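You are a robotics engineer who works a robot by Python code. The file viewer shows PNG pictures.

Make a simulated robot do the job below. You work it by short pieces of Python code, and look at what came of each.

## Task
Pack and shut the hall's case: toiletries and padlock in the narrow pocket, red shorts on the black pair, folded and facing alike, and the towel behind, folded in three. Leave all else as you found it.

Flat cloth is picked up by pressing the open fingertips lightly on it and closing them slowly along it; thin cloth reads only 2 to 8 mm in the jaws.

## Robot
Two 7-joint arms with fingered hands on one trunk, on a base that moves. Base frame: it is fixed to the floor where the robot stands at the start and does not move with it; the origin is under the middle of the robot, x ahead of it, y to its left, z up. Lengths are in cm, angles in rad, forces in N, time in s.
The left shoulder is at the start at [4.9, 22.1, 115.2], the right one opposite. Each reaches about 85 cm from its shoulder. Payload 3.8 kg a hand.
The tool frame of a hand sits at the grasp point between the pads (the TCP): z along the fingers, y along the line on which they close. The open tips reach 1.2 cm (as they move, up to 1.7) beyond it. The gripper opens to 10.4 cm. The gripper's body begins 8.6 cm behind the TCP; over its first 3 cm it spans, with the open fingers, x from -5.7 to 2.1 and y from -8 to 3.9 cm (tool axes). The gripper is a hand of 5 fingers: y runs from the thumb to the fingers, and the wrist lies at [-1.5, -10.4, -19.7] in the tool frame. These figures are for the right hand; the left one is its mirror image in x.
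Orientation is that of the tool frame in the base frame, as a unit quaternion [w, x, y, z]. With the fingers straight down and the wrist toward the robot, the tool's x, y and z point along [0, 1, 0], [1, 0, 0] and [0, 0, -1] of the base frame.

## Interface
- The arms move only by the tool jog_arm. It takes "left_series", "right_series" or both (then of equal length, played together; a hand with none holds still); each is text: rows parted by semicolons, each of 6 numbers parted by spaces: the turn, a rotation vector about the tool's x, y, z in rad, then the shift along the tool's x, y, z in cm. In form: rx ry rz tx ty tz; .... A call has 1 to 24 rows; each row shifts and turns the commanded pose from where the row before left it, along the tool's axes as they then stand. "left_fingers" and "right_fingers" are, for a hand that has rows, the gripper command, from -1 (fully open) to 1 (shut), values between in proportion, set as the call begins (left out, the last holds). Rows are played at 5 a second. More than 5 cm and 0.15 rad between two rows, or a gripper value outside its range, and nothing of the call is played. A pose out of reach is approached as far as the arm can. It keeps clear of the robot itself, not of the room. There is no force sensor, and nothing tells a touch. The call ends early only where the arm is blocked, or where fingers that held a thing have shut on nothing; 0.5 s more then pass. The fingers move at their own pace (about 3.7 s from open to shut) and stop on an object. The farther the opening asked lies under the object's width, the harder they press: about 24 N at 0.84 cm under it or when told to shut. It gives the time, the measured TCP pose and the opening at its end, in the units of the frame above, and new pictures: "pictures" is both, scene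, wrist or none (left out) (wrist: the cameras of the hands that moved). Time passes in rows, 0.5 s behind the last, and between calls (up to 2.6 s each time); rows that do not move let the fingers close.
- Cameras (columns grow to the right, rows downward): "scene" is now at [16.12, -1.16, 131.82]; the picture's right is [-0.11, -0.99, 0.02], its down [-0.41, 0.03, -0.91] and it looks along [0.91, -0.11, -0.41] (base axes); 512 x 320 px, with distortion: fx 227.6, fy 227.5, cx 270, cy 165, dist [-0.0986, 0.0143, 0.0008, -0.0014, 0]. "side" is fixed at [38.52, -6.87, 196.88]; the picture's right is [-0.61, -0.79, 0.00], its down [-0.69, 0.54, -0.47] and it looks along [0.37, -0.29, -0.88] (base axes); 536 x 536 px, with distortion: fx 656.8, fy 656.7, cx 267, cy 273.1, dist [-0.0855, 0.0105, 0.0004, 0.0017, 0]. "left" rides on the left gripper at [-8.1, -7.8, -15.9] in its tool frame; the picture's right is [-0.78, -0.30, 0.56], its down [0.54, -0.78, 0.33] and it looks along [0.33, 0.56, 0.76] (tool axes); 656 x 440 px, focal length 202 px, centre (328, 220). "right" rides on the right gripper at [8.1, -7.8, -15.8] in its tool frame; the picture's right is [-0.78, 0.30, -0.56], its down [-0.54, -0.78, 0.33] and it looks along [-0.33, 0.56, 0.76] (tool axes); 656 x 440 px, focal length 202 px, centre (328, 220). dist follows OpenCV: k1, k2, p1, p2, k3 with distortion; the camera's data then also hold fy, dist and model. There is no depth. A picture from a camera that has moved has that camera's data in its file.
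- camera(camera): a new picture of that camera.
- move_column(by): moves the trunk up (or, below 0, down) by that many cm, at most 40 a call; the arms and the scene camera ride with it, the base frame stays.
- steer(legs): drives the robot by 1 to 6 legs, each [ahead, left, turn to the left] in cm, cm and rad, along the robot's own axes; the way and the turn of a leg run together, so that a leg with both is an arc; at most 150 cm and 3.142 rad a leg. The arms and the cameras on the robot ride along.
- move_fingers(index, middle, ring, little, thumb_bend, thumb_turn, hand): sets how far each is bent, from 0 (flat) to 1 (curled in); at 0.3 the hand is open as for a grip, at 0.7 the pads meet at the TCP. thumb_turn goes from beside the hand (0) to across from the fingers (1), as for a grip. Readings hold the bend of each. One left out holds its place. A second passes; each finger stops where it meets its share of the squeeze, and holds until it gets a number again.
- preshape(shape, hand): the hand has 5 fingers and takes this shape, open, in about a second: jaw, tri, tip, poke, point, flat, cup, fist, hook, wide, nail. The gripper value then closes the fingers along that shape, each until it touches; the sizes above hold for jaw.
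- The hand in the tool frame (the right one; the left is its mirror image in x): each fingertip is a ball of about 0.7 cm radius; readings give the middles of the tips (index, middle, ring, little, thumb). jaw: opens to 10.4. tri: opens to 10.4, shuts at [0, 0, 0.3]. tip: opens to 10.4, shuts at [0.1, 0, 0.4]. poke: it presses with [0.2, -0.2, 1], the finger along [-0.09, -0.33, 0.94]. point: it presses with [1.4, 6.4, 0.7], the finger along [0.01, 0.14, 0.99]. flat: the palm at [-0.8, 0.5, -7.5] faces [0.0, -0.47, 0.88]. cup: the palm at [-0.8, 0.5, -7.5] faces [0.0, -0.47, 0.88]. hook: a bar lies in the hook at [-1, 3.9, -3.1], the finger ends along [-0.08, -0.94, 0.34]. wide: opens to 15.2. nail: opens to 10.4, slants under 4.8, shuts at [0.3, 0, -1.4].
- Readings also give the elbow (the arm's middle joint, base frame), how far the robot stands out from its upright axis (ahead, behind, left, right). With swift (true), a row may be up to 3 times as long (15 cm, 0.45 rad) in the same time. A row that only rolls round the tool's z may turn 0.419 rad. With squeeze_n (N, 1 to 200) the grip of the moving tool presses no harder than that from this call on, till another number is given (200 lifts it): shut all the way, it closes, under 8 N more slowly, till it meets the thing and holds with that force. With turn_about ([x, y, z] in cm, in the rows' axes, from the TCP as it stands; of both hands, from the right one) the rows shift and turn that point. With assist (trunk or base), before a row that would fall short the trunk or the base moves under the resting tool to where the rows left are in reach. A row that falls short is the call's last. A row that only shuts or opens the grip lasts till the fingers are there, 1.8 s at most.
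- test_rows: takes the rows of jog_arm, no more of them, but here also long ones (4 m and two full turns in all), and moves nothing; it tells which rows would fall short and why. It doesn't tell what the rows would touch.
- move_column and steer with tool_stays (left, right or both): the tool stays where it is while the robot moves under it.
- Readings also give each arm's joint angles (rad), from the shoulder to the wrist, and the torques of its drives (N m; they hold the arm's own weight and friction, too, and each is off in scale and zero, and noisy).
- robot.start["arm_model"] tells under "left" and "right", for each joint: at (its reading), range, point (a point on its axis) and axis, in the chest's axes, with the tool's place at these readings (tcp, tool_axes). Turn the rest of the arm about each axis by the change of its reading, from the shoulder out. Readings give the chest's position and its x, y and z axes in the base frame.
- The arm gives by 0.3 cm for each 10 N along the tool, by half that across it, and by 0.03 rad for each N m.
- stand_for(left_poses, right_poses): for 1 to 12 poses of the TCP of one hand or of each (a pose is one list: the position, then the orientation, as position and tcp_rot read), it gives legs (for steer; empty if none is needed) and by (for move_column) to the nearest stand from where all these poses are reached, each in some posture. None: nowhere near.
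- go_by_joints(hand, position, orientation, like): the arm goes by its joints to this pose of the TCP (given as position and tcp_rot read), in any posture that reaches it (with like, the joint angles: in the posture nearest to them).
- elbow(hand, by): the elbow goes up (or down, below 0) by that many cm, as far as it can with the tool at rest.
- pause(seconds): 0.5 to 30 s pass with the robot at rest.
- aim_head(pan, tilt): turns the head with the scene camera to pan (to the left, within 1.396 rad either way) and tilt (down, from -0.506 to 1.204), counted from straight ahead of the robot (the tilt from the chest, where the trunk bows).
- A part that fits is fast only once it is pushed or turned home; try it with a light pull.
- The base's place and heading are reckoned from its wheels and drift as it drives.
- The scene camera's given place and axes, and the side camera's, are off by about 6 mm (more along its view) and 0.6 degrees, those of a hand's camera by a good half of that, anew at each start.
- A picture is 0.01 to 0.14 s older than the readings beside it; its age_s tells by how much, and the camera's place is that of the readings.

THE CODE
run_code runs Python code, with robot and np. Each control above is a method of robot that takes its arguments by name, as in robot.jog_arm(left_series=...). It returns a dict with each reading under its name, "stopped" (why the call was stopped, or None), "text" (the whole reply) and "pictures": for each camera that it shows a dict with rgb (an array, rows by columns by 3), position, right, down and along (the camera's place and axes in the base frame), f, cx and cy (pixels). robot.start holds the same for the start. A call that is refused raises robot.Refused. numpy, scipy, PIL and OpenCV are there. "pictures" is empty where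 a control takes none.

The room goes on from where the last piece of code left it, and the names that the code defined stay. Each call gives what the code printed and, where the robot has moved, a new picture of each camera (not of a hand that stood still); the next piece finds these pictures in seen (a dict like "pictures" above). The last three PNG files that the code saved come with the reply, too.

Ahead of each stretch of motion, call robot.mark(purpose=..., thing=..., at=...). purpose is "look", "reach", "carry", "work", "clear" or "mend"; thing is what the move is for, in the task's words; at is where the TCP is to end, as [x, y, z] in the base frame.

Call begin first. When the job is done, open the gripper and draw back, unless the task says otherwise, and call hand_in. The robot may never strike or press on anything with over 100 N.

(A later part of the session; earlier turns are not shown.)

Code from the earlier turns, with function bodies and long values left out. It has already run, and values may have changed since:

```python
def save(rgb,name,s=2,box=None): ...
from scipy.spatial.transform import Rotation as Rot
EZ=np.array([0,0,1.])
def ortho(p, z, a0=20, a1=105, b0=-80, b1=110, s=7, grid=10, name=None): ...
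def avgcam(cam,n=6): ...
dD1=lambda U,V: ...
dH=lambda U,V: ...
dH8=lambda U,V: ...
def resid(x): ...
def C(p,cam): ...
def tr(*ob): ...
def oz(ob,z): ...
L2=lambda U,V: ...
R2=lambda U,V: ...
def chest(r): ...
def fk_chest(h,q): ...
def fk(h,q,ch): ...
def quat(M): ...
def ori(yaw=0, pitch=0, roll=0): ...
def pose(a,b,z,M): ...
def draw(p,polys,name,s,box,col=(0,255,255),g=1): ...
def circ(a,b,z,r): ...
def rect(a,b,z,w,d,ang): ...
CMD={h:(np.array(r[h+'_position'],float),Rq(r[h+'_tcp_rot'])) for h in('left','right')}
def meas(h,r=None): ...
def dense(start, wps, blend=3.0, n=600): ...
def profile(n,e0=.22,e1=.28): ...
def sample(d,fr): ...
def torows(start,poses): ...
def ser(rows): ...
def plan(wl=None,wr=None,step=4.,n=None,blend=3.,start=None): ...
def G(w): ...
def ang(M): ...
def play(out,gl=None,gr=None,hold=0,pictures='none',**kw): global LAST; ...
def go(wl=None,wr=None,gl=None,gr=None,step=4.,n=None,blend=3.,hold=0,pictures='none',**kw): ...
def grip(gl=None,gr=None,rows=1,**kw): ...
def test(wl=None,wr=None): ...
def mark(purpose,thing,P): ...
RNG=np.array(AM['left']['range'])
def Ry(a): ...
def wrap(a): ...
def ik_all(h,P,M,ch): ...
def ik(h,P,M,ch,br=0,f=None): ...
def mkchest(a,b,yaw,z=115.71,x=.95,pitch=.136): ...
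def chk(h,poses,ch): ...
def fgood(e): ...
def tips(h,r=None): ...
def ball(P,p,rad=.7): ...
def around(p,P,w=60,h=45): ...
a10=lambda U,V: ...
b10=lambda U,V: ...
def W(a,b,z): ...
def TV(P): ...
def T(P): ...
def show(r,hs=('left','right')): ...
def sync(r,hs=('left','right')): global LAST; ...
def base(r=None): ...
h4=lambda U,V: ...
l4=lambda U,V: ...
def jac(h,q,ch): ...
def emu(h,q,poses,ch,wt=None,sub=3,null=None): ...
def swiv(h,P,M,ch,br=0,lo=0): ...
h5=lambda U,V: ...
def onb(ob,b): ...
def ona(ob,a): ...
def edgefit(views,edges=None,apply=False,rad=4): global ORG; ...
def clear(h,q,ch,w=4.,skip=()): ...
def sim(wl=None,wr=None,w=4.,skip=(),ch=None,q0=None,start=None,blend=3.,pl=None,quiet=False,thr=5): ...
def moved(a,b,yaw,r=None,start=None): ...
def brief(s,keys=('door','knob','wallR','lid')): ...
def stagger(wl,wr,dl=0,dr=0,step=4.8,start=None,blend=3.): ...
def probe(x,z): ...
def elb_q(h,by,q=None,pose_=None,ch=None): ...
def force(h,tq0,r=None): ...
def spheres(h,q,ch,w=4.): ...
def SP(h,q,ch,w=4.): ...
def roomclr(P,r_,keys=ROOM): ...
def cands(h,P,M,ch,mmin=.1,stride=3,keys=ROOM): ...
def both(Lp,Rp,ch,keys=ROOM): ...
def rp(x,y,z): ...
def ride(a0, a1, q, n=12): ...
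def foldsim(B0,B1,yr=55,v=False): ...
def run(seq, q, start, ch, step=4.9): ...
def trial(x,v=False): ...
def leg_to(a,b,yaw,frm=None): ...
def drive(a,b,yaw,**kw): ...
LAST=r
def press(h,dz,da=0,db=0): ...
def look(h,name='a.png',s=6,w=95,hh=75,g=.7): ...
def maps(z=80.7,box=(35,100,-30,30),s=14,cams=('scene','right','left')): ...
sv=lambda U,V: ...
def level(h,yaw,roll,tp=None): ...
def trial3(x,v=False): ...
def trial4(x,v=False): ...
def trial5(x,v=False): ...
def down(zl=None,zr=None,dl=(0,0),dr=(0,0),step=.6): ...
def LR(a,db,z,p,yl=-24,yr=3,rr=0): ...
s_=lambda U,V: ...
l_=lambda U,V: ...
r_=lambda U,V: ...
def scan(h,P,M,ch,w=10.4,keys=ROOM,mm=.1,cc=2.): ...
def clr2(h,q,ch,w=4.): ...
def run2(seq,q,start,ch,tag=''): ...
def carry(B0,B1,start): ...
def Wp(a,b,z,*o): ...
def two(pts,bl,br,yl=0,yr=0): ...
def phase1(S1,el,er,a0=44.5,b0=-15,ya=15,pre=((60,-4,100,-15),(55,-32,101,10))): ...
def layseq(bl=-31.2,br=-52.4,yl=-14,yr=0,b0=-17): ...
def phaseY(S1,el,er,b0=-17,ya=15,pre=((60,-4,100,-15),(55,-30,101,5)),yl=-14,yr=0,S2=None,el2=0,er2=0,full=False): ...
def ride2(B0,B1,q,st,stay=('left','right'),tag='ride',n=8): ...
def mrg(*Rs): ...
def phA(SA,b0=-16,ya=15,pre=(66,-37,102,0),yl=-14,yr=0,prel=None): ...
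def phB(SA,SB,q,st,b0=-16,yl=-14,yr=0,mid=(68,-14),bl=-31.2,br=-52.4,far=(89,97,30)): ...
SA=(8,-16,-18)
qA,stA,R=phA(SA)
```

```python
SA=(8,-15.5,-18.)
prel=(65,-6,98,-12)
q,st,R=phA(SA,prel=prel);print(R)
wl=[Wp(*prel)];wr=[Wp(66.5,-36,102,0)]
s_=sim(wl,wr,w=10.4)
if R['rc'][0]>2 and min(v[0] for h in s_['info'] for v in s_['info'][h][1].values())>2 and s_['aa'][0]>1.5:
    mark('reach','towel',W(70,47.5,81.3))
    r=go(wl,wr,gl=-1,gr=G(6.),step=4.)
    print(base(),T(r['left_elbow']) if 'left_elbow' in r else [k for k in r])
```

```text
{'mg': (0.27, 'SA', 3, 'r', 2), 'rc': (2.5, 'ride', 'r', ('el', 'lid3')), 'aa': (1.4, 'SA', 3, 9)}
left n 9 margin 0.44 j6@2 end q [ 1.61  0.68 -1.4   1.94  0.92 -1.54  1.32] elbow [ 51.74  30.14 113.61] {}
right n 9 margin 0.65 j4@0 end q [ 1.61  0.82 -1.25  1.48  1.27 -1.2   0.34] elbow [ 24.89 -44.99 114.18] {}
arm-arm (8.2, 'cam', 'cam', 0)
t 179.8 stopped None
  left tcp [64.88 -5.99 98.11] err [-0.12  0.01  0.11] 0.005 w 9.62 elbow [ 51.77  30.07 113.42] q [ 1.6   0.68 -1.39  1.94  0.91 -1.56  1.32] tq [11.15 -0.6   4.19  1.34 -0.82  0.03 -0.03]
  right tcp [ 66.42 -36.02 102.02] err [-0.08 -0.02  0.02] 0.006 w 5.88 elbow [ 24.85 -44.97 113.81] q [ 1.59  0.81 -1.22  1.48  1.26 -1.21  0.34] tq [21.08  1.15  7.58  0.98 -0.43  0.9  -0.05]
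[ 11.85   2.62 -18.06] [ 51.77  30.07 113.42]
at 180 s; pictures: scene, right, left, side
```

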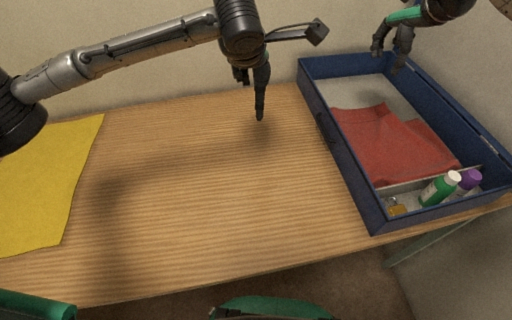

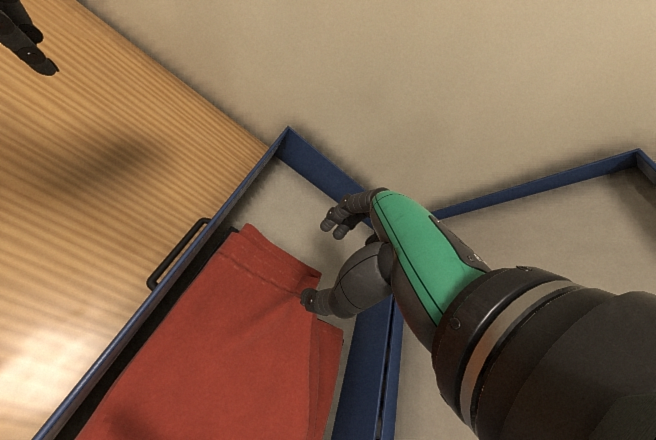

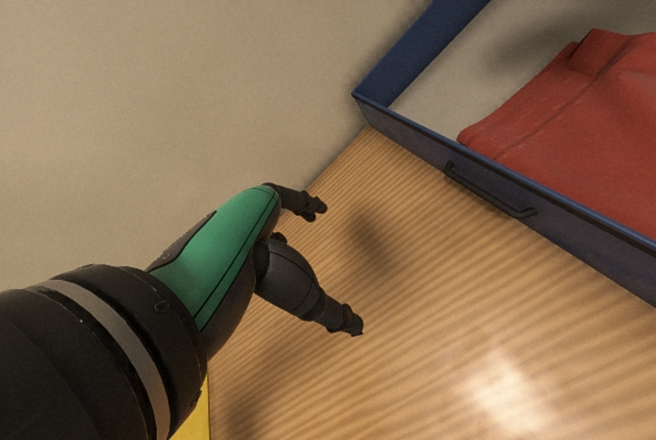

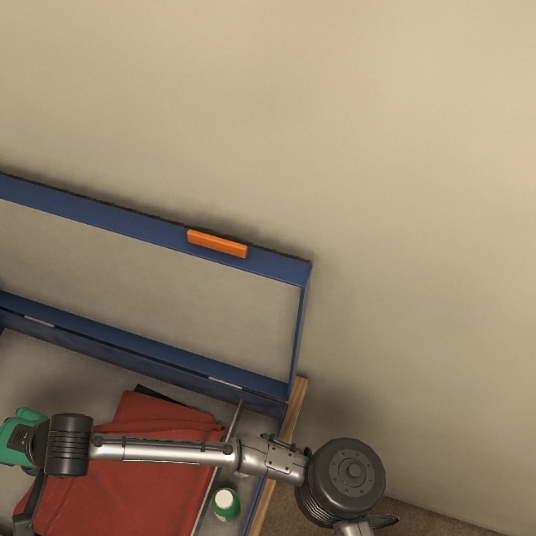

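```python
q={h:np.array(LAST[h+'_joint angles']) for h in('left','right')}
q1,st1,R=ride2(base(),SA,q,dict(CMD));print(R,leg_to(*SA))
if R['rc'][0]>2:
    mark('reach','towel',W(70,47.5,81.3))
    r=drive(*SA,tool_stays='both');print(q1)
```

```text
{'mg': (0.42, 'ride', 'l', 4), 'rc': (2.5, 'ride', 'r', ('el', 'lid3')), 'aa': (99,)} [1.96, -18.42, 0.001]
t 185.6 stopped None
  left tcp [64.71 -5.7  98.13] err [0. 0. 0.] 0.0 w 9.62 elbow [ 38.76  26.39 114.31] q [ 1.56  1.26 -1.33  2.11  1.05 -1.31  0.99] tq [ 8.71  0.14  4.46  1.35 -0.68  0.3   0.01]
  right tcp [ 66.42 -35.76 102.01] err [0. 0. 0.] 0.0 w 5.88 elbow [ 29.43 -55.68 114.8 ] q [ 1.66  0.44 -1.33  1.46  1.1  -1.28  0.7 ] tq [22.74  0.53  7.27  0.8  -0.7   0.69 -0.1 ]
base [  8.1  -15.6  -17.71] [69.0, 37.0, 56.0, 39.0] [16.27, -7.85, 115.81]
{'left': array([ 1.55,  1.26, -1.32,  2.09,  1.05, -1.3 ,  0.98]), 'right': array([ 1.65,  0.42, -1.31,  1.43,  1.08, -1.29,  0.7 ])}
at 186 s; pictures: scene, side
```

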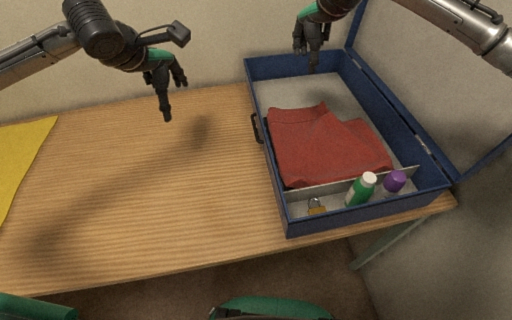

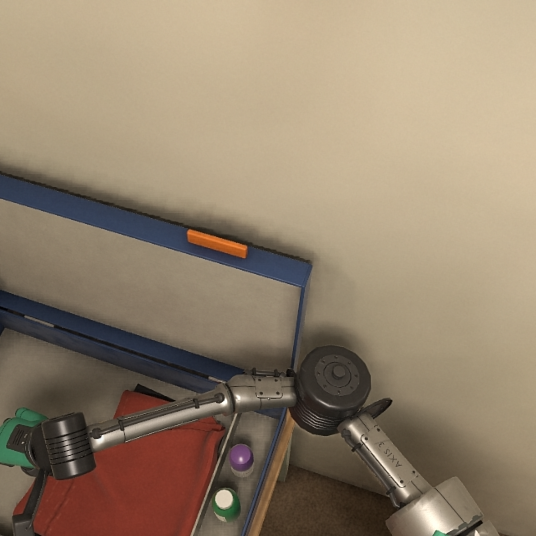

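```python
p0=avgcam('scene',3);ortho(C(p0,'scene'),89.5,25,100,-75,-15,s=11,grid=5,name='a.png')
mark('look','towel',CMD['left'][0])
r=robot.aim_head(pan=.85,tilt=.72);LAST=r
p1=avgcam('scene',3);ortho(C(p1,'scene'),80.4,25,100,-25,85,s=9,grid=5,name='b.png');save(p1['rgb'],'c.png',2)
```

```text
at 193 s; pictures: scene, side, a.png, b.png, c.png
```

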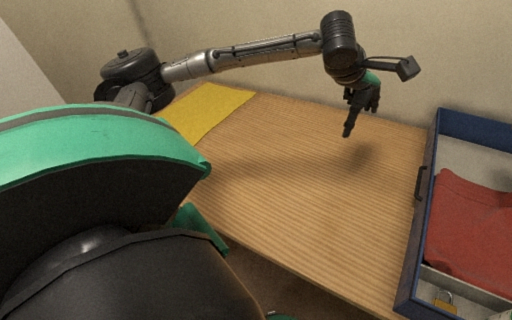

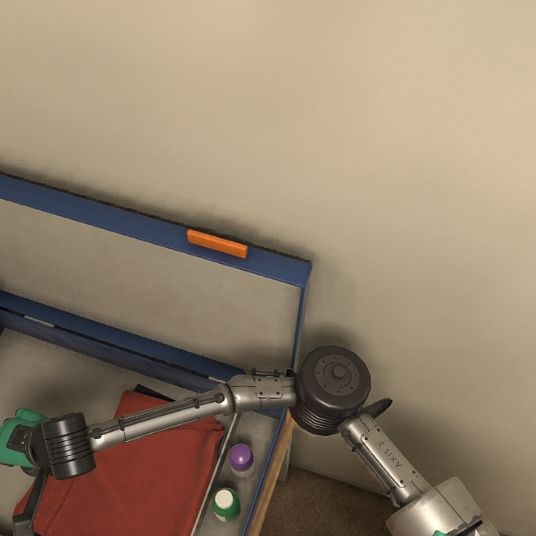

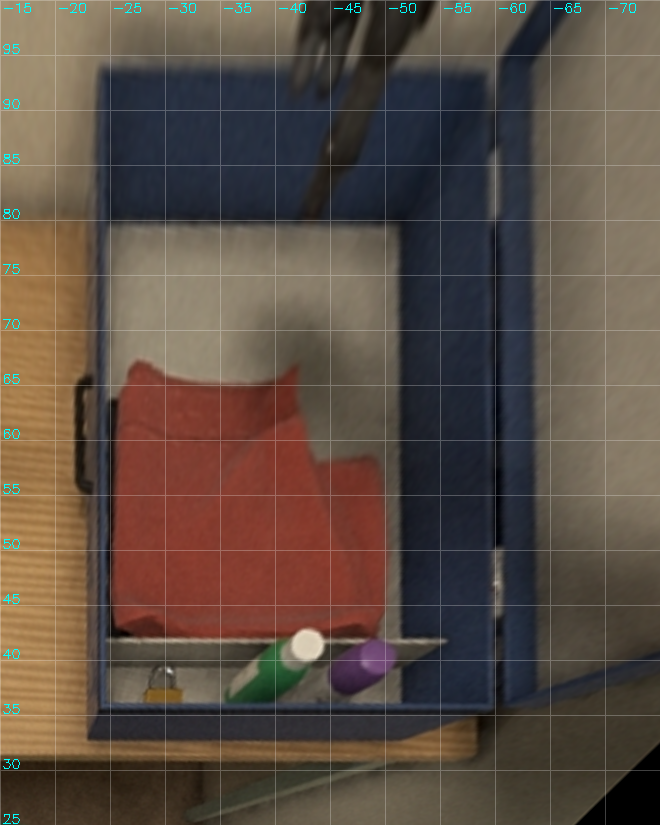

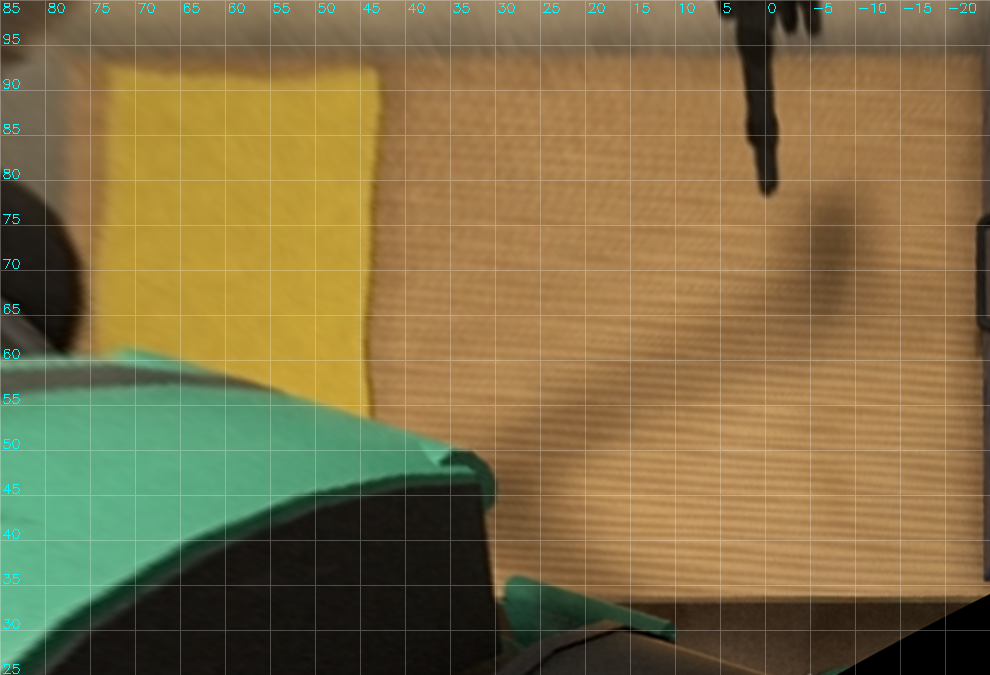

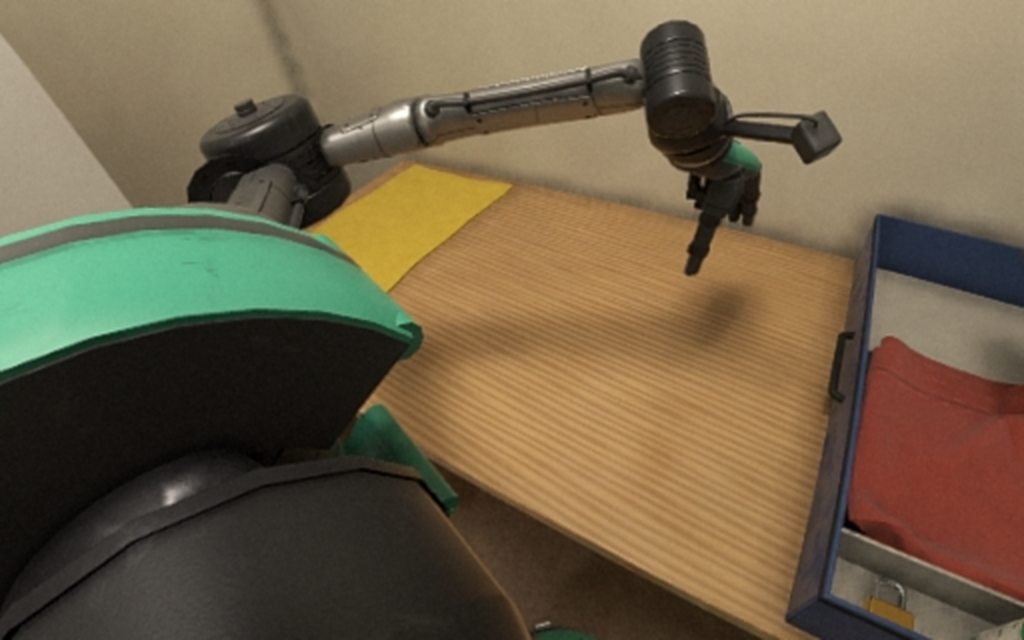

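```python
tp=tips('left'); print(tp)
tp3=np.array(tp)[[0,1,4]] if len(tp)==5 else tp
for ya in (10,15,20):
    M,dz,pt=level('left',ya,0,tp3);print(ya,dz,pt,TV((tp3@M.T)))
    wl=[(W(69,14,94),ori(2)),(W(70,42,88),M),(W(70,48,84),M),(W(70,48,81.3),M)]
    s_=sim(wl,None,w=10.4,skip=('table',),thr=8)
    s2=sim([(W(70,-12,81.3),M)],None,w=10.4,skip=('table',),q0=s_['q'],start=s_['start'],thr=8)
```

```text
[[ 62.48  32.91  97.9 ]
 [ 61.89  34.62  97.78]
 [ 55.16  33.62 103.64]
 [ 54.62  34.63 104.41]
 [ 51.19  29.24  98.01]]
10 99.19285322734942 -2.400000000000034 [[ 17.49  66.52 -99.19]
 [ 19.29  66.24 -99.14]
 [ 15.83  54.77 -99.14]]
left n 30 margin 0.31 j4@29 end q [ 1.23  1.37 -1.61  0.56  2.31 -0.7  -0.6 ] elbow [ 35.4   28.59 111.23] {'door': (3.0, 'el', 15)}
arm-arm (11.3, 'cam', 'cam', 0)
left n 30 margin 0.40 j4@0 end q [ 1.41  0.82 -1.59  1.67  0.73 -1.28  1.52] elbow [ 45.53  16.28 108.93] {'door': (4.0, 'el', 8), 'caseL': (6.9, 'cam', 29), 'handle': (7.1, 'thb', 29)}
arm-arm (11.4, 'cam', 'tip', 29)
15 99.19285322734942 -2.400000000000034 [[ 11.63  67.8  -99.19]
 [ 13.44  67.67 -99.14]
 [ 11.    55.95 -99.14]]
left n 30 margin 0.40 j4@29 end q [ 1.25  1.41 -1.62  0.65  2.18 -0.64 -0.41] elbow [ 34.64  29.15 111.78] {'door': (3.0, 'el', 16)}
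arm-arm (11.3, 'cam', 'cam', 0)
left n 30 margin 0.48 j4@0 end q [ 1.41  0.8  -1.59  1.65  0.73 -1.34  1.59] elbow [ 45.8   15.59 108.77] {'door': (4.0, 'el', 8), 'caseL': (6.8, 'cam', 29), 'handle': (6.7, 'thb', 29)}
arm-arm (11.1, 'cam', 'tip', 29)
20 99.19285322734942 -2.400000000000034 [[  5.68  68.55 -99.19]
 [  7.49  68.59 -99.14]
 [  6.08  56.69 -99.14]]
left n 30 margin 0.40 j4@0 end q [ 1.26  1.43 -1.62  0.71  2.04 -0.61 -0.2 ] elbow [ 34.13  29.51 112.15] {'door': (3.0, 'el', 16)}
arm-arm (11.3, 'cam', 'cam', 0)
left n 30 margin 0.53 j4@0 end q [ 1.41  0.77 -1.58  1.63  0.73 -1.39  1.66] elbow [ 46.06  14.86 108.58] {'door': (4.0, 'el', 7), 'caseL': (6.7, 'cam', 29), 'handle': (6.4, 'thb', 29)}
arm-arm (11.0, 'cam', 'tip', 29)
at 193 s; pictures: none, as the robot has not moved
```

```python
tp3=np.array(LAST['left_fingertips'])[[0,1,4]];print(tp3)
MS,dz,pt=level('left',15,0,tp3);print(dz,pt,TV(tp3@MS.T))
wl=[(W(69,14,94),ori(2)),(W(70,42,88),MS),(W(70,48,85),MS),(W(70,48,82.2),MS)]
s_=sim(wl,None,w=10.4,skip=('table',),thr=8);test(wl)
mark('reach','towel',W(70,48,81.3))
r=go(wl,None,step=4.2)
print(T(tips('left')))
p1=avgcam('scene',2);save(p1['rgb'],'a.png',4,(100,20,356,180));look('left','b.png')
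```

```text
[[-0.9   5.79  0.25]
 [ 0.91  5.9   0.38]
 [ 0.01 -6.04  0.14]]
0.2872799482032937 0.8999999999999542 [[ 5.83  0.63 -0.16]
 [ 5.47  2.41 -0.29]
 [-5.83 -1.55 -0.23]]
left n 29 margin 0.40 j4@0 end q [ 1.3   1.49 -1.68  0.77  2.17 -0.56 -0.37] elbow [ 32.94  30.23 112.85] {'door': (2.9, 'el', 17)}
arm-arm (11.3, 'cam', 'cam', 0)
every row is in reach
left fingertips at the last pose, as now bent (base frame): [[35.5, 82.8, 82.0], [34.2, 84.0, 82.0], [28.6, 80.0, 87.7], [27.6, 80.7, 88.4], [27.1, 74.4, 82.1]]
t 199.7 stopped None
  left tcp [69.86 48.06 82.24] err [-0.14  0.06  0.04] 0.002 w 9.62 elbow [ 32.69  30.28 112.9 ] q [ 1.24  1.49 -1.61  0.78  2.16 -0.56 -0.37] tq [ 5.37  6.78  2.22 -1.41  0.12  0.65  0.01]
[[75.69 48.69 82.09]
 [75.33 50.47 81.96]
 [68.43 50.33 87.71]
 [68.01 51.4  88.48]
 [64.03 46.5  82.  ]]
at 202 s; pictures: scene, left, side, a.png, b.png
```

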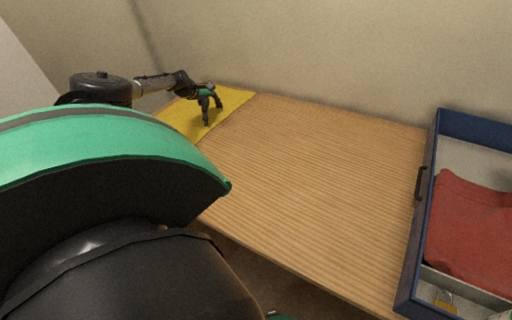

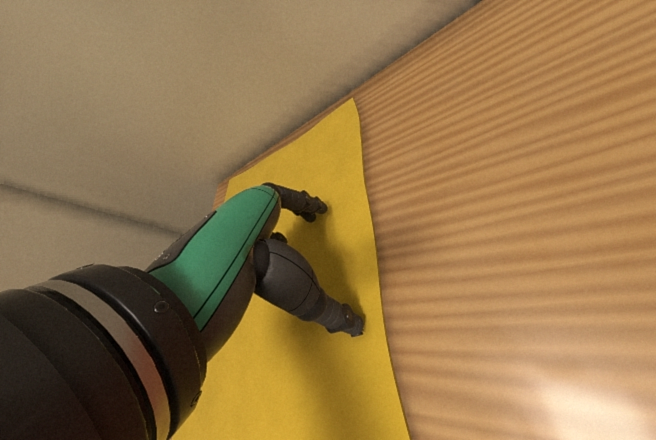

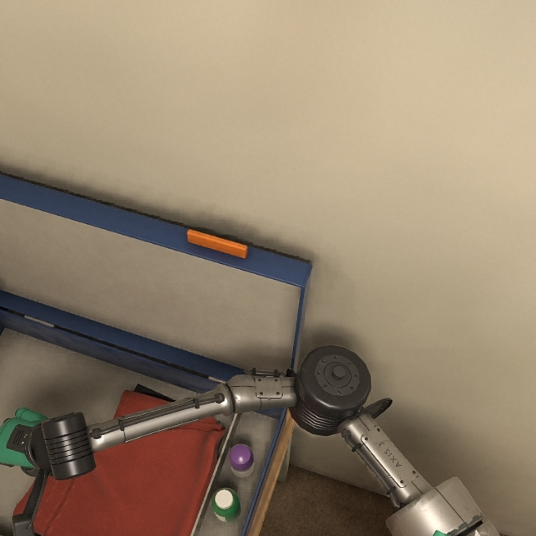

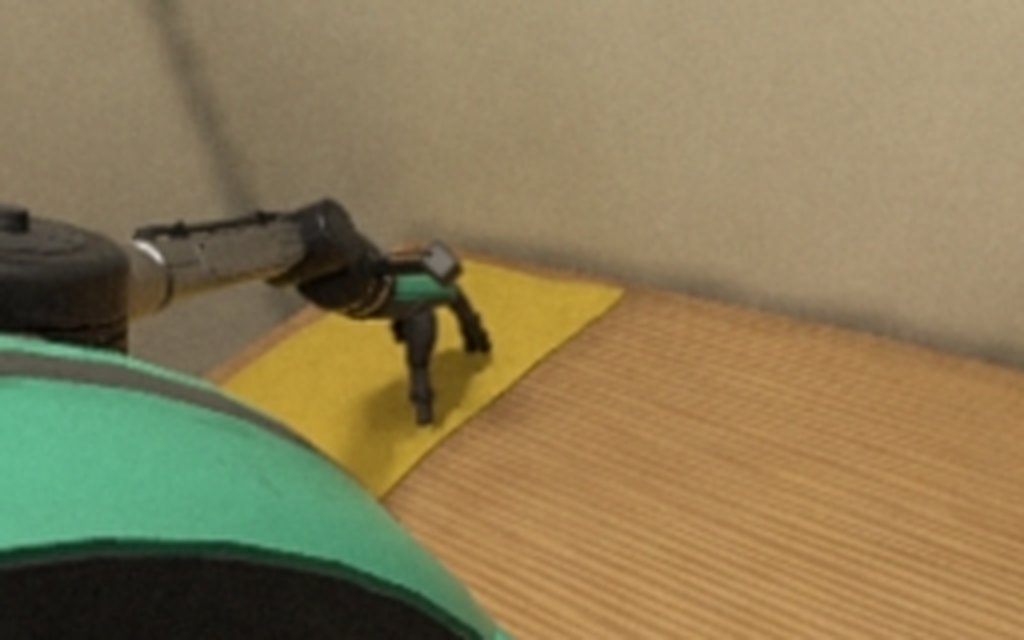

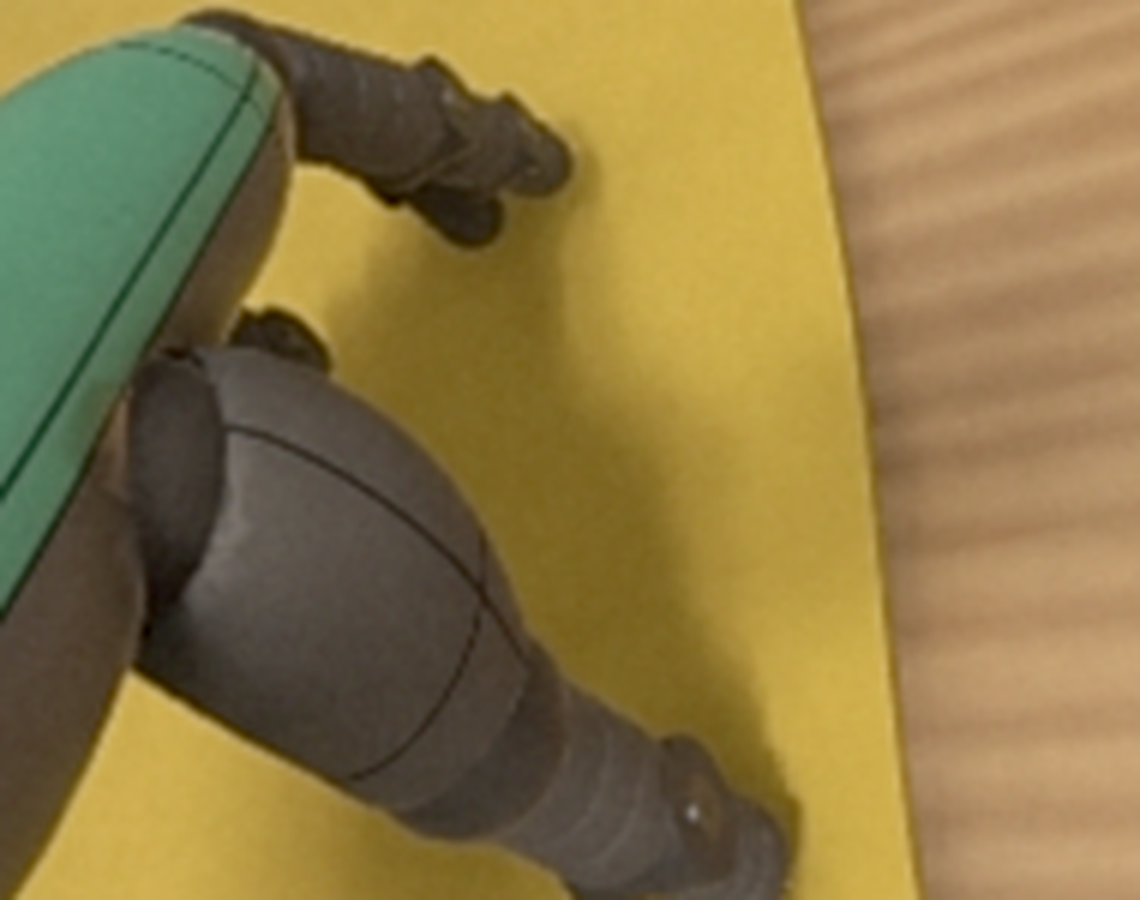

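```python
g=down(zl=81.3);print(LAST['left_fingertips'])
if g['left']<.15:
    g2=down(zl=81.0);print(LAST['left_fingertips'])
```

```text
t 205.0 stopped None
  left tcp [69.94 47.98 81.41] err [-0.06 -0.02  0.11] 0.001 w 9.62 elbow [ 33.08  30.15 112.5 ] q [ 1.22  1.47 -1.61  0.76  2.2  -0.55 -0.39] tq [ 5.36  6.47  2.1  -2.06  0.08  0.36  0.01]
   left dF [-0.99 -0.91  1.03] give 0.07
[[-0.9, 5.79, 0.25], [0.91, 5.9, 0.38], [2.57, -0.7, -5.48], [3.71, -0.81, -6.25], [0.01, -6.04, 0.14]]
t 206.2 stopped None
  left tcp [69.89 47.99 81.33] err [-0.11 -0.01  0.33] 0.001 w 9.53 elbow [ 33.24  30.01 112.4 ] q [ 1.21  1.46 -1.61  0.74  2.21 -0.55 -0.41] tq [ 4.59  5.93  1.43 -1.46 -0.07  0.45 -0.03]
   left dF [-0.3  -0.13  2.41] give 0.22
[[-0.9, 5.79, 0.25], [0.91, 5.9, 0.38], [2.57, -0.7, -5.48], [3.71, -0.81, -6.25], [0.01, -6.04, 0.14]]
at 206 s; pictures: scene, left, side
```

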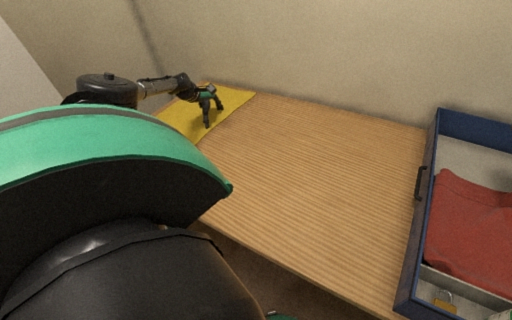

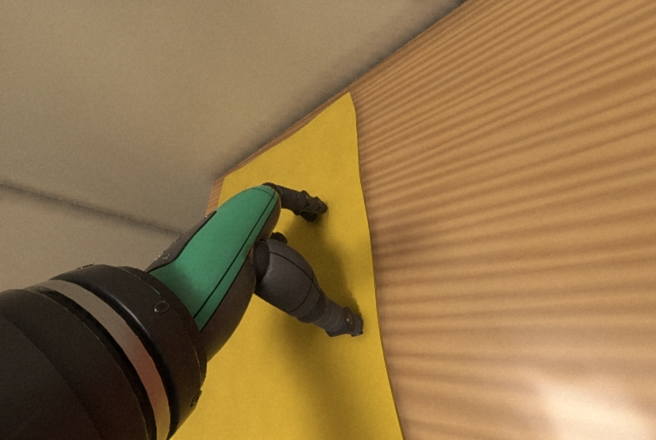

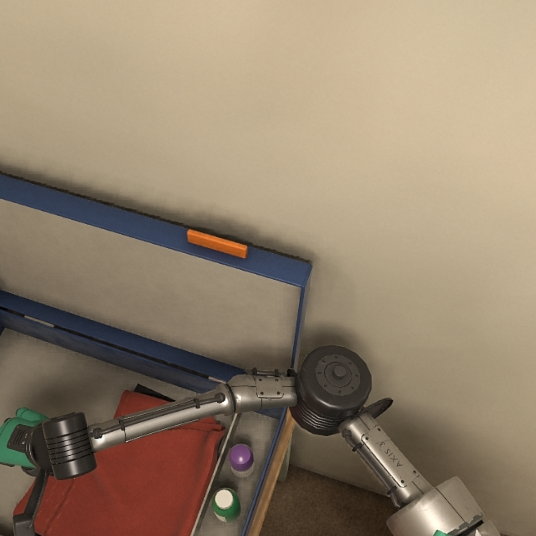

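```python
mark('carry','towel',W(69,-12,81.0))
r=go([(W(69.7,33,81.0),MS)],None,step=1.6)
p1=avgcam('scene',2);ortho(C(p1,'scene'),80.4,35,100,-25,85,s=9,grid=5,name='a.png')
```

```text
t 210.3 stopped None
  left tcp [69.65 33.17 81.31] err [-0.05  0.17  0.31] 0.01 w 9.17 elbow [ 29.13  31.97 115.02] q [ 1.23  1.64 -1.55  1.47  1.19 -0.54  0.71] tq [ 4.18  4.17  3.15  1.56  0.21  0.36 -0.03]
at 212 s; pictures: scene, left, side, a.png
```

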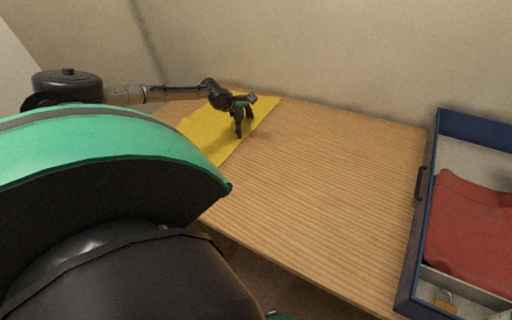

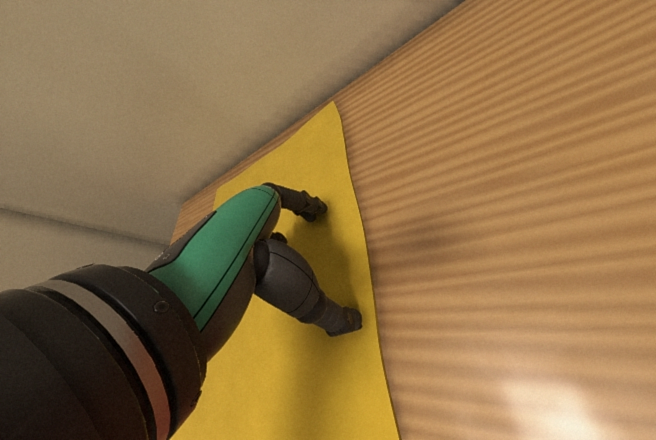

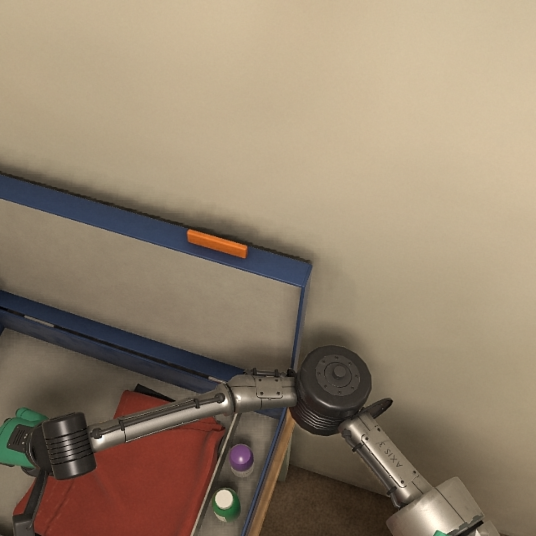

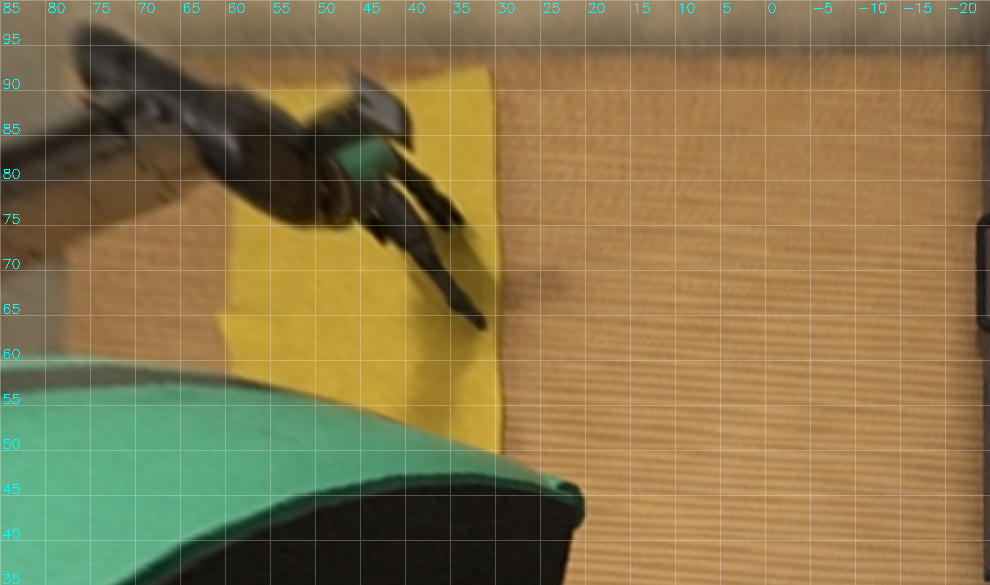

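```python
MS2=Rot.from_rotvec(EZ*np.radians(-1.5)).as_matrix()@MS
r=go([(W(69.5,10,81.0),MS2)],None,step=2.0)
p1=avgcam('scene',2);ortho(C(p1,'scene'),80.4,35,100,-25,60,s=11,grid=5,name='a.png');save(p1['rgb'],'b.png',4,(150,50,406,250))
```

```text
t 217.1 stopped None
  left tcp [69.55 10.1  81.28] err [0.05 0.1  0.28] 0.005 w 9.22 elbow [ 34.96  29.   111.78] q [ 1.21  1.4  -1.45  1.85  0.69 -0.99  1.34] tq [ 6.46  2.48  3.4   2.7  -0.21  0.25  0.1 ]
at 218 s; pictures: scene, left, side, a.png, b.png
```

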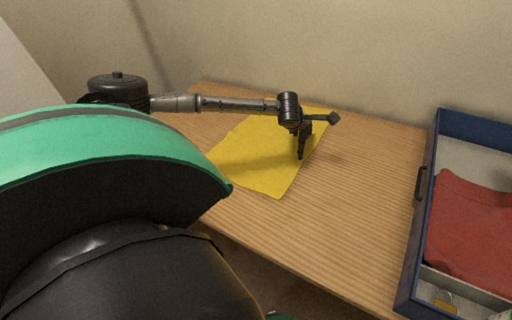

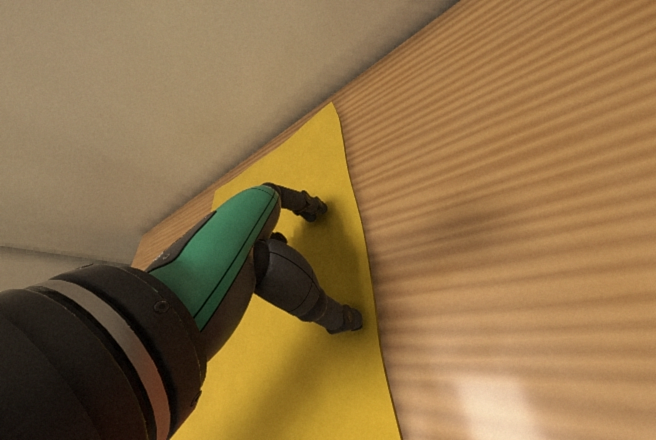

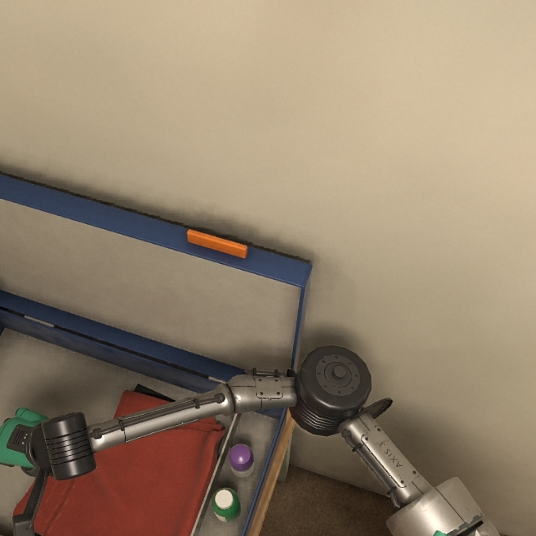

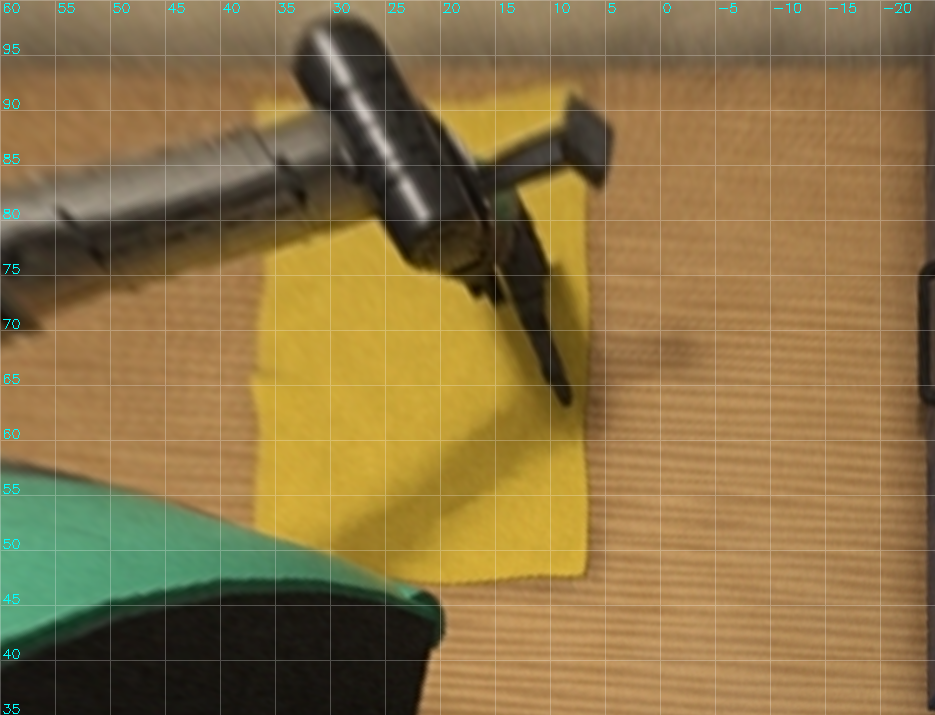

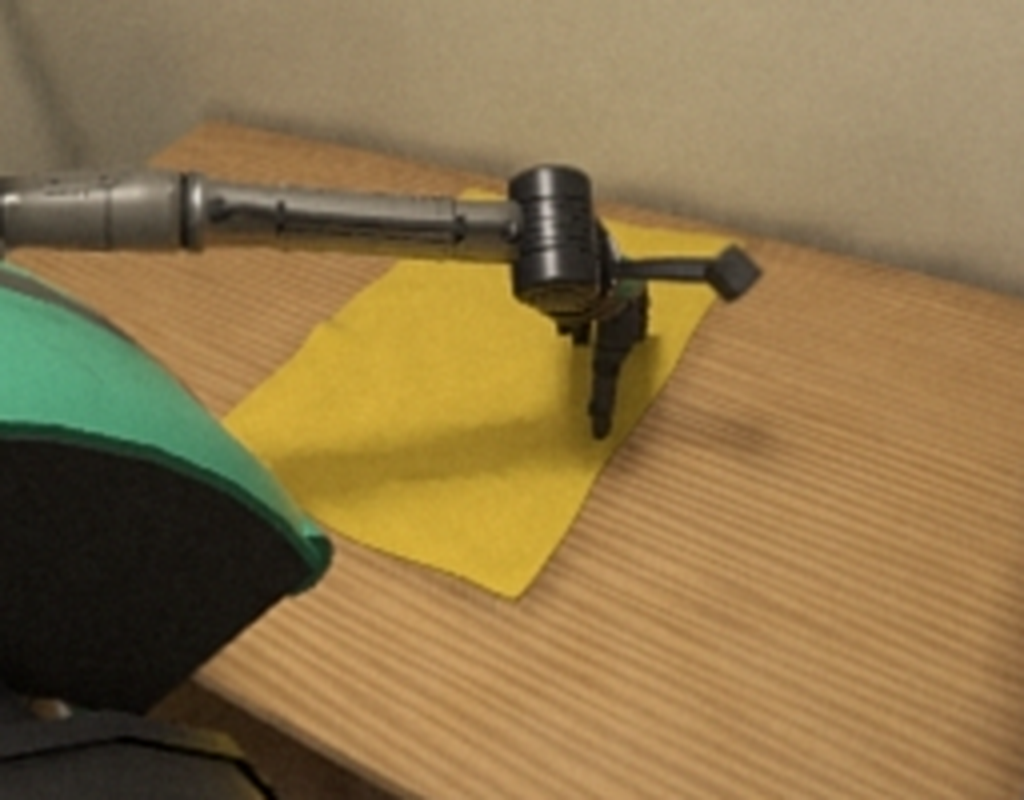

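```python
r=go([(W(69.5,-12.2,81.0),MS2)],None,step=2.0)
p1=avgcam('scene',3);ortho(C(p1,'scene'),80.4,35,100,-30,25,s=14,grid=5,name='a.png')
p2=avgcam('left',2);ortho(C(p2,'left'),80.4,35,100,-30,25,s=14,grid=5,name='b.png')
p3=avgcam('right',2);ortho(C(p3,'right'),80.4,35,100,-30,25,s=14,grid=5,name='c.png')
```

```text
t 223.6 stopped None
  left tcp [ 69.54 -12.13  81.17] err [0.04 0.07 0.17] 0.004 w 9.1 elbow [ 45.01  16.03 106.99] q [ 1.31  0.8  -1.49  1.7   0.6  -1.37  1.58] tq [ 9.81 -0.14  3.44  3.57 -0.47  0.14  0.07]
at 228 s; pictures: scene, left, side, a.png, b.png, c.png
```

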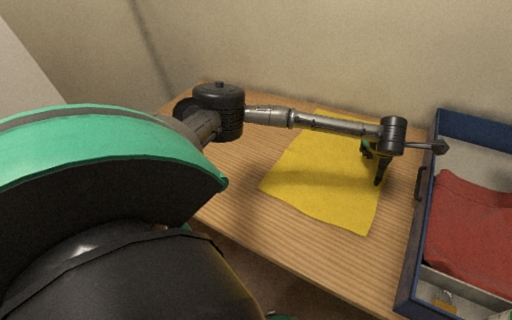

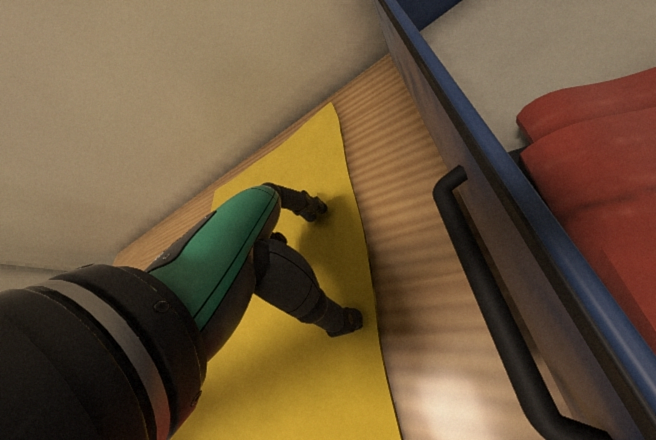

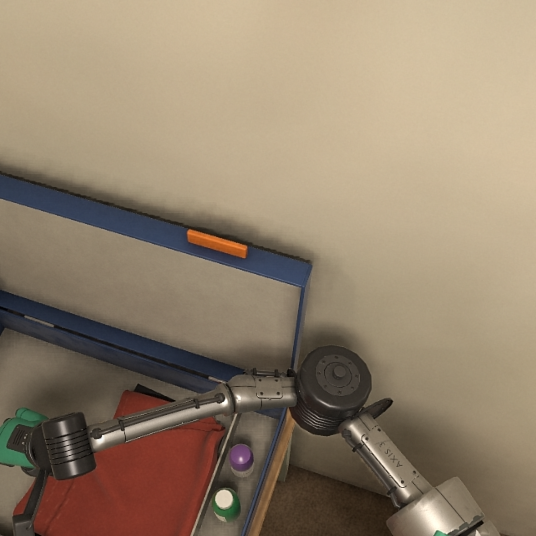

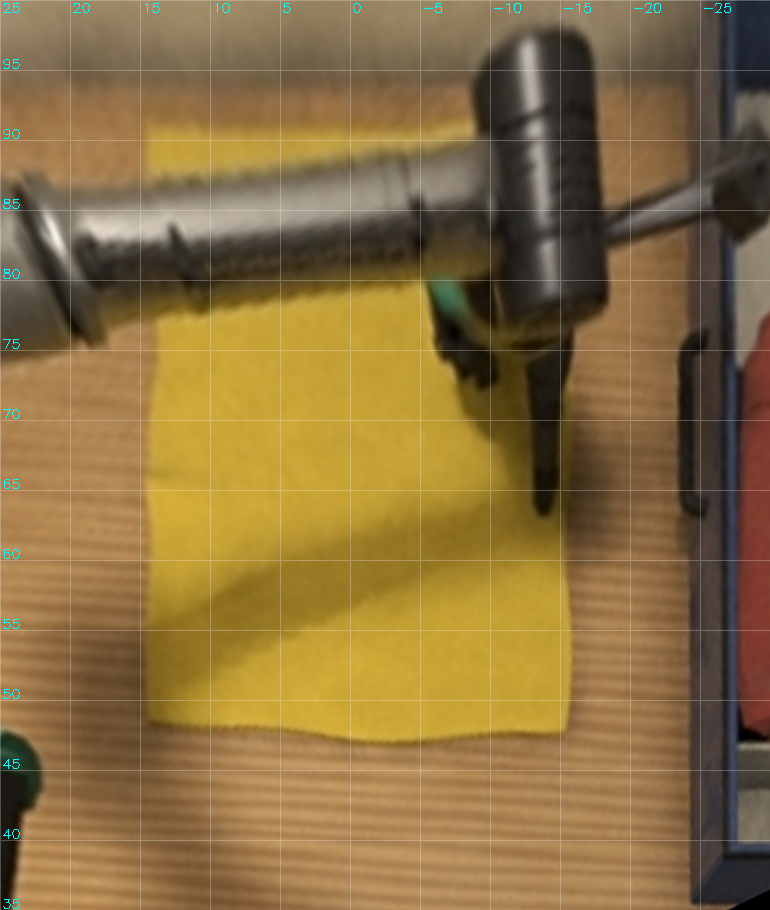

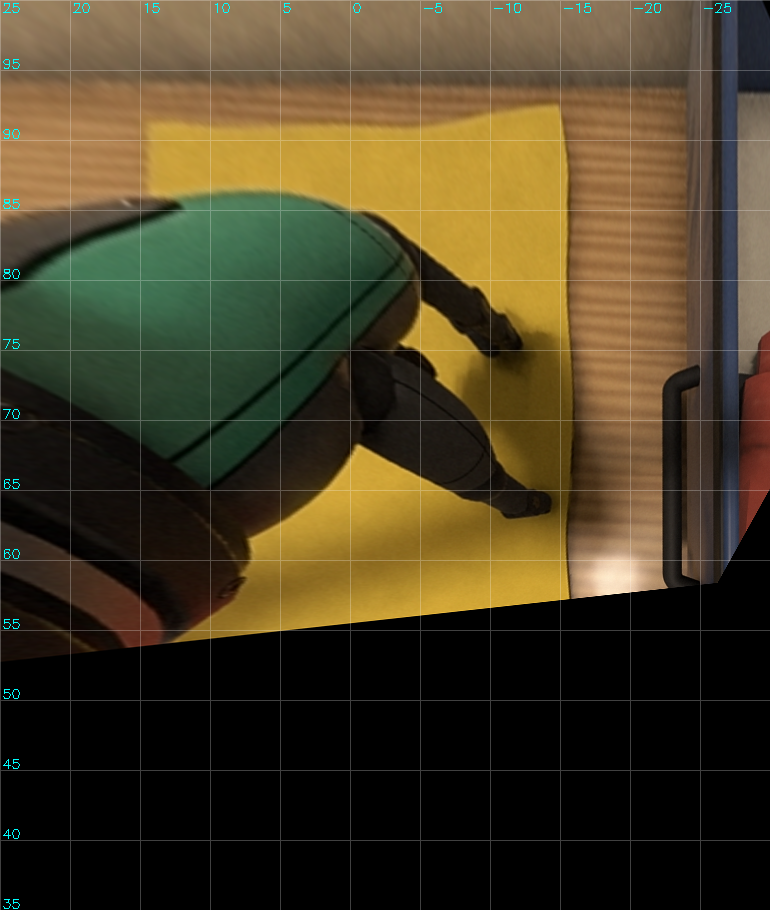

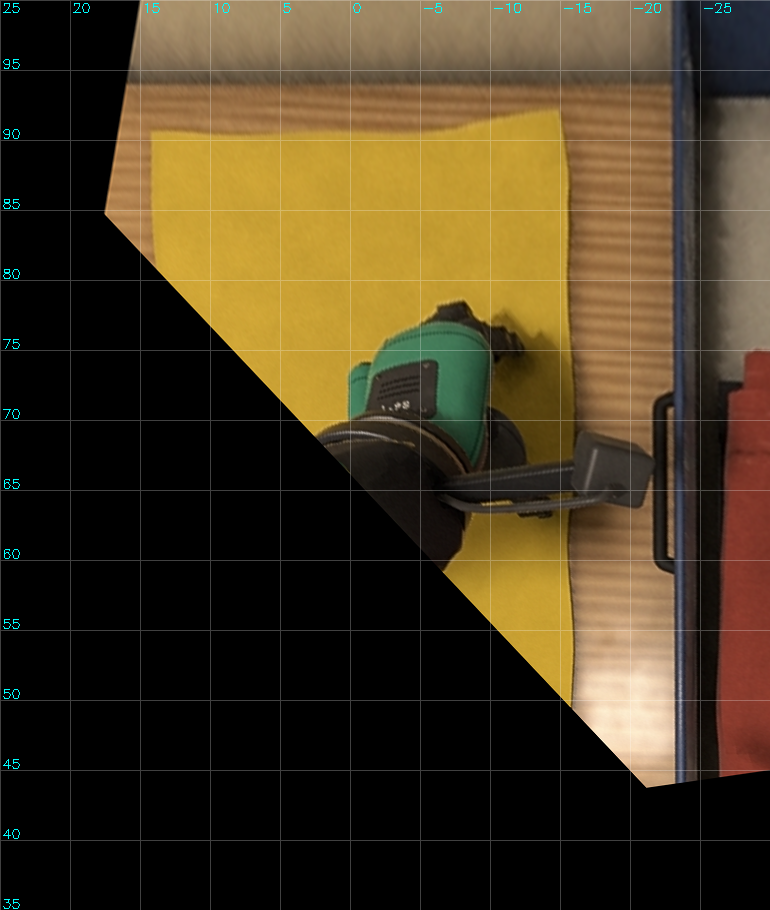

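```python
print(LAST['right_fingertips'],LAST['right_opening'] if 'right_opening' in LAST else '')
tpr=np.array(LAST['right_fingertips'])[[0,1,4]];tpl=tpr*[-1,1,1]
ML,dzl,ptl=level('left',-14,0,tpl);MR,dzr,ptr=level('right',0,0,tpr);print(dzl,ptl,dzr,ptr)
AL,BL,AR,BR=62.1,9.9,61.9,-11.3
wl=[(W(69.3,-11.8,85.5),MS2),(W(63,7,86),ML),(W(AL,BL,84.5),ML),(W(AL,BL,82.2),ML)]
wr=[(W(64,-22,99),ori(0,2)),(W(62.3,-13,91),MR),(W(AR,BR,86),MR),(W(AR,BR,82.2),MR)]
for d in(2,3,4):
    pl=stagger(wl,wr,0,d,step=3.6);print(d,len(pl['left']));sim(pl=pl,w=7,skip=('table',))
```

```text
[[0.9, 3.76, 0.38], [-0.9, 3.69, 0.44], [-2.43, -0.7, -5.55], [-3.55, -0.84, -6.2], [-0.02, -3.78, 0.32]] 
0.4077823301592383 0.4999999999999556 0.40778233015923837 0.4999999999999556
2 15
left n 15 margin 0.40 j4@7 end q [ 1.23  1.67 -1.55  2.08  0.86 -0.64  0.85] elbow [ 28.41  32.19 115.47] {'door': (3.4, 'el', 9)}
right n 15 margin 0.29 j2@14 end q [ 1.41 -0.11 -1.65  1.27  0.68 -1.18  1.26] elbow [ 33.98 -40.37 106.83] {'lid': (2.5, 'el', 1)}
arm-arm (1.4, 'cam', 'cam', 14)
3 16
left n 16 margin 0.40 j4@7 end q [ 1.23  1.67 -1.55  2.08  0.86 -0.64  0.85] elbow [ 28.41  32.19 115.47] {'door': (3.4, 'el', 9)}
right n 16 margin 0.29 j2@15 end q [ 1.41 -0.11 -1.65  1.27  0.68 -1.18  1.26] elbow [ 33.98 -40.37 106.83] {'lid': (2.5, 'el', 2)}
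arm-arm (1.4, 'cam', 'cam', 15)
4 17
left n 17 margin 0.40 j4@7 end q [ 1.23  1.67 -1.55  2.08  0.86 -0.64  0.85] elbow [ 28.41  32.19 115.47] {'door': (3.4, 'el', 9)}
right n 17 margin 0.29 j2@16 end q [ 1.41 -0.11 -1.65  1.27  0.68 -1.18  1.26] elbow [ 33.98 -40.37 106.83] {'lid': (2.5, 'el', 3)}
arm-arm (1.4, 'cam', 'cam', 16)
at 228 s; pictures: none, as the robot has not moved
```

```python
pl=stagger(wl,wr,0,2,step=3.6)
mark('reach','towel',W(AR,BR,81.3))
r=play(pl,gl=G(6.))
print(T(tips('left'))[[0,1,4]],T(tips('right'))[[0,1,4]])
P_=maps(80.4,(40,100,-25,22),s=14)
```

```text
t 233.0 stopped None
  left tcp [62.12  9.91 82.3 ] err [0.02 0.01 0.1 ] 0.005 w 5.9 elbow [ 28.36  32.26 115.5 ] q [ 1.22  1.68 -1.53  2.08  0.85 -0.64  0.86] tq [ 5.23  3.8   4.13  2.29 -0.37  0.38 -0.01]
  right tcp [ 61.83 -11.28  82.19] err [-0.07  0.02 -0.01] 0.003 w 5.88 elbow [ 33.93 -40.5  106.42] q [ 1.39 -0.1  -1.63  1.28  0.66 -1.2   1.25] tq [20.39 -3.31  6.68  1.8  -0.94  0.22 -0.11]
[[65.51  8.17 81.98]
 [65.91  9.88 81.94]
 [58.46 10.84 81.94]] [[ 65.59 -10.37  81.85]
 [ 65.52 -12.17  81.79]
 [ 58.05 -11.31  81.83]]
at 233 s; pictures: scene, right, left, side, a.png, b.png, c.png
```

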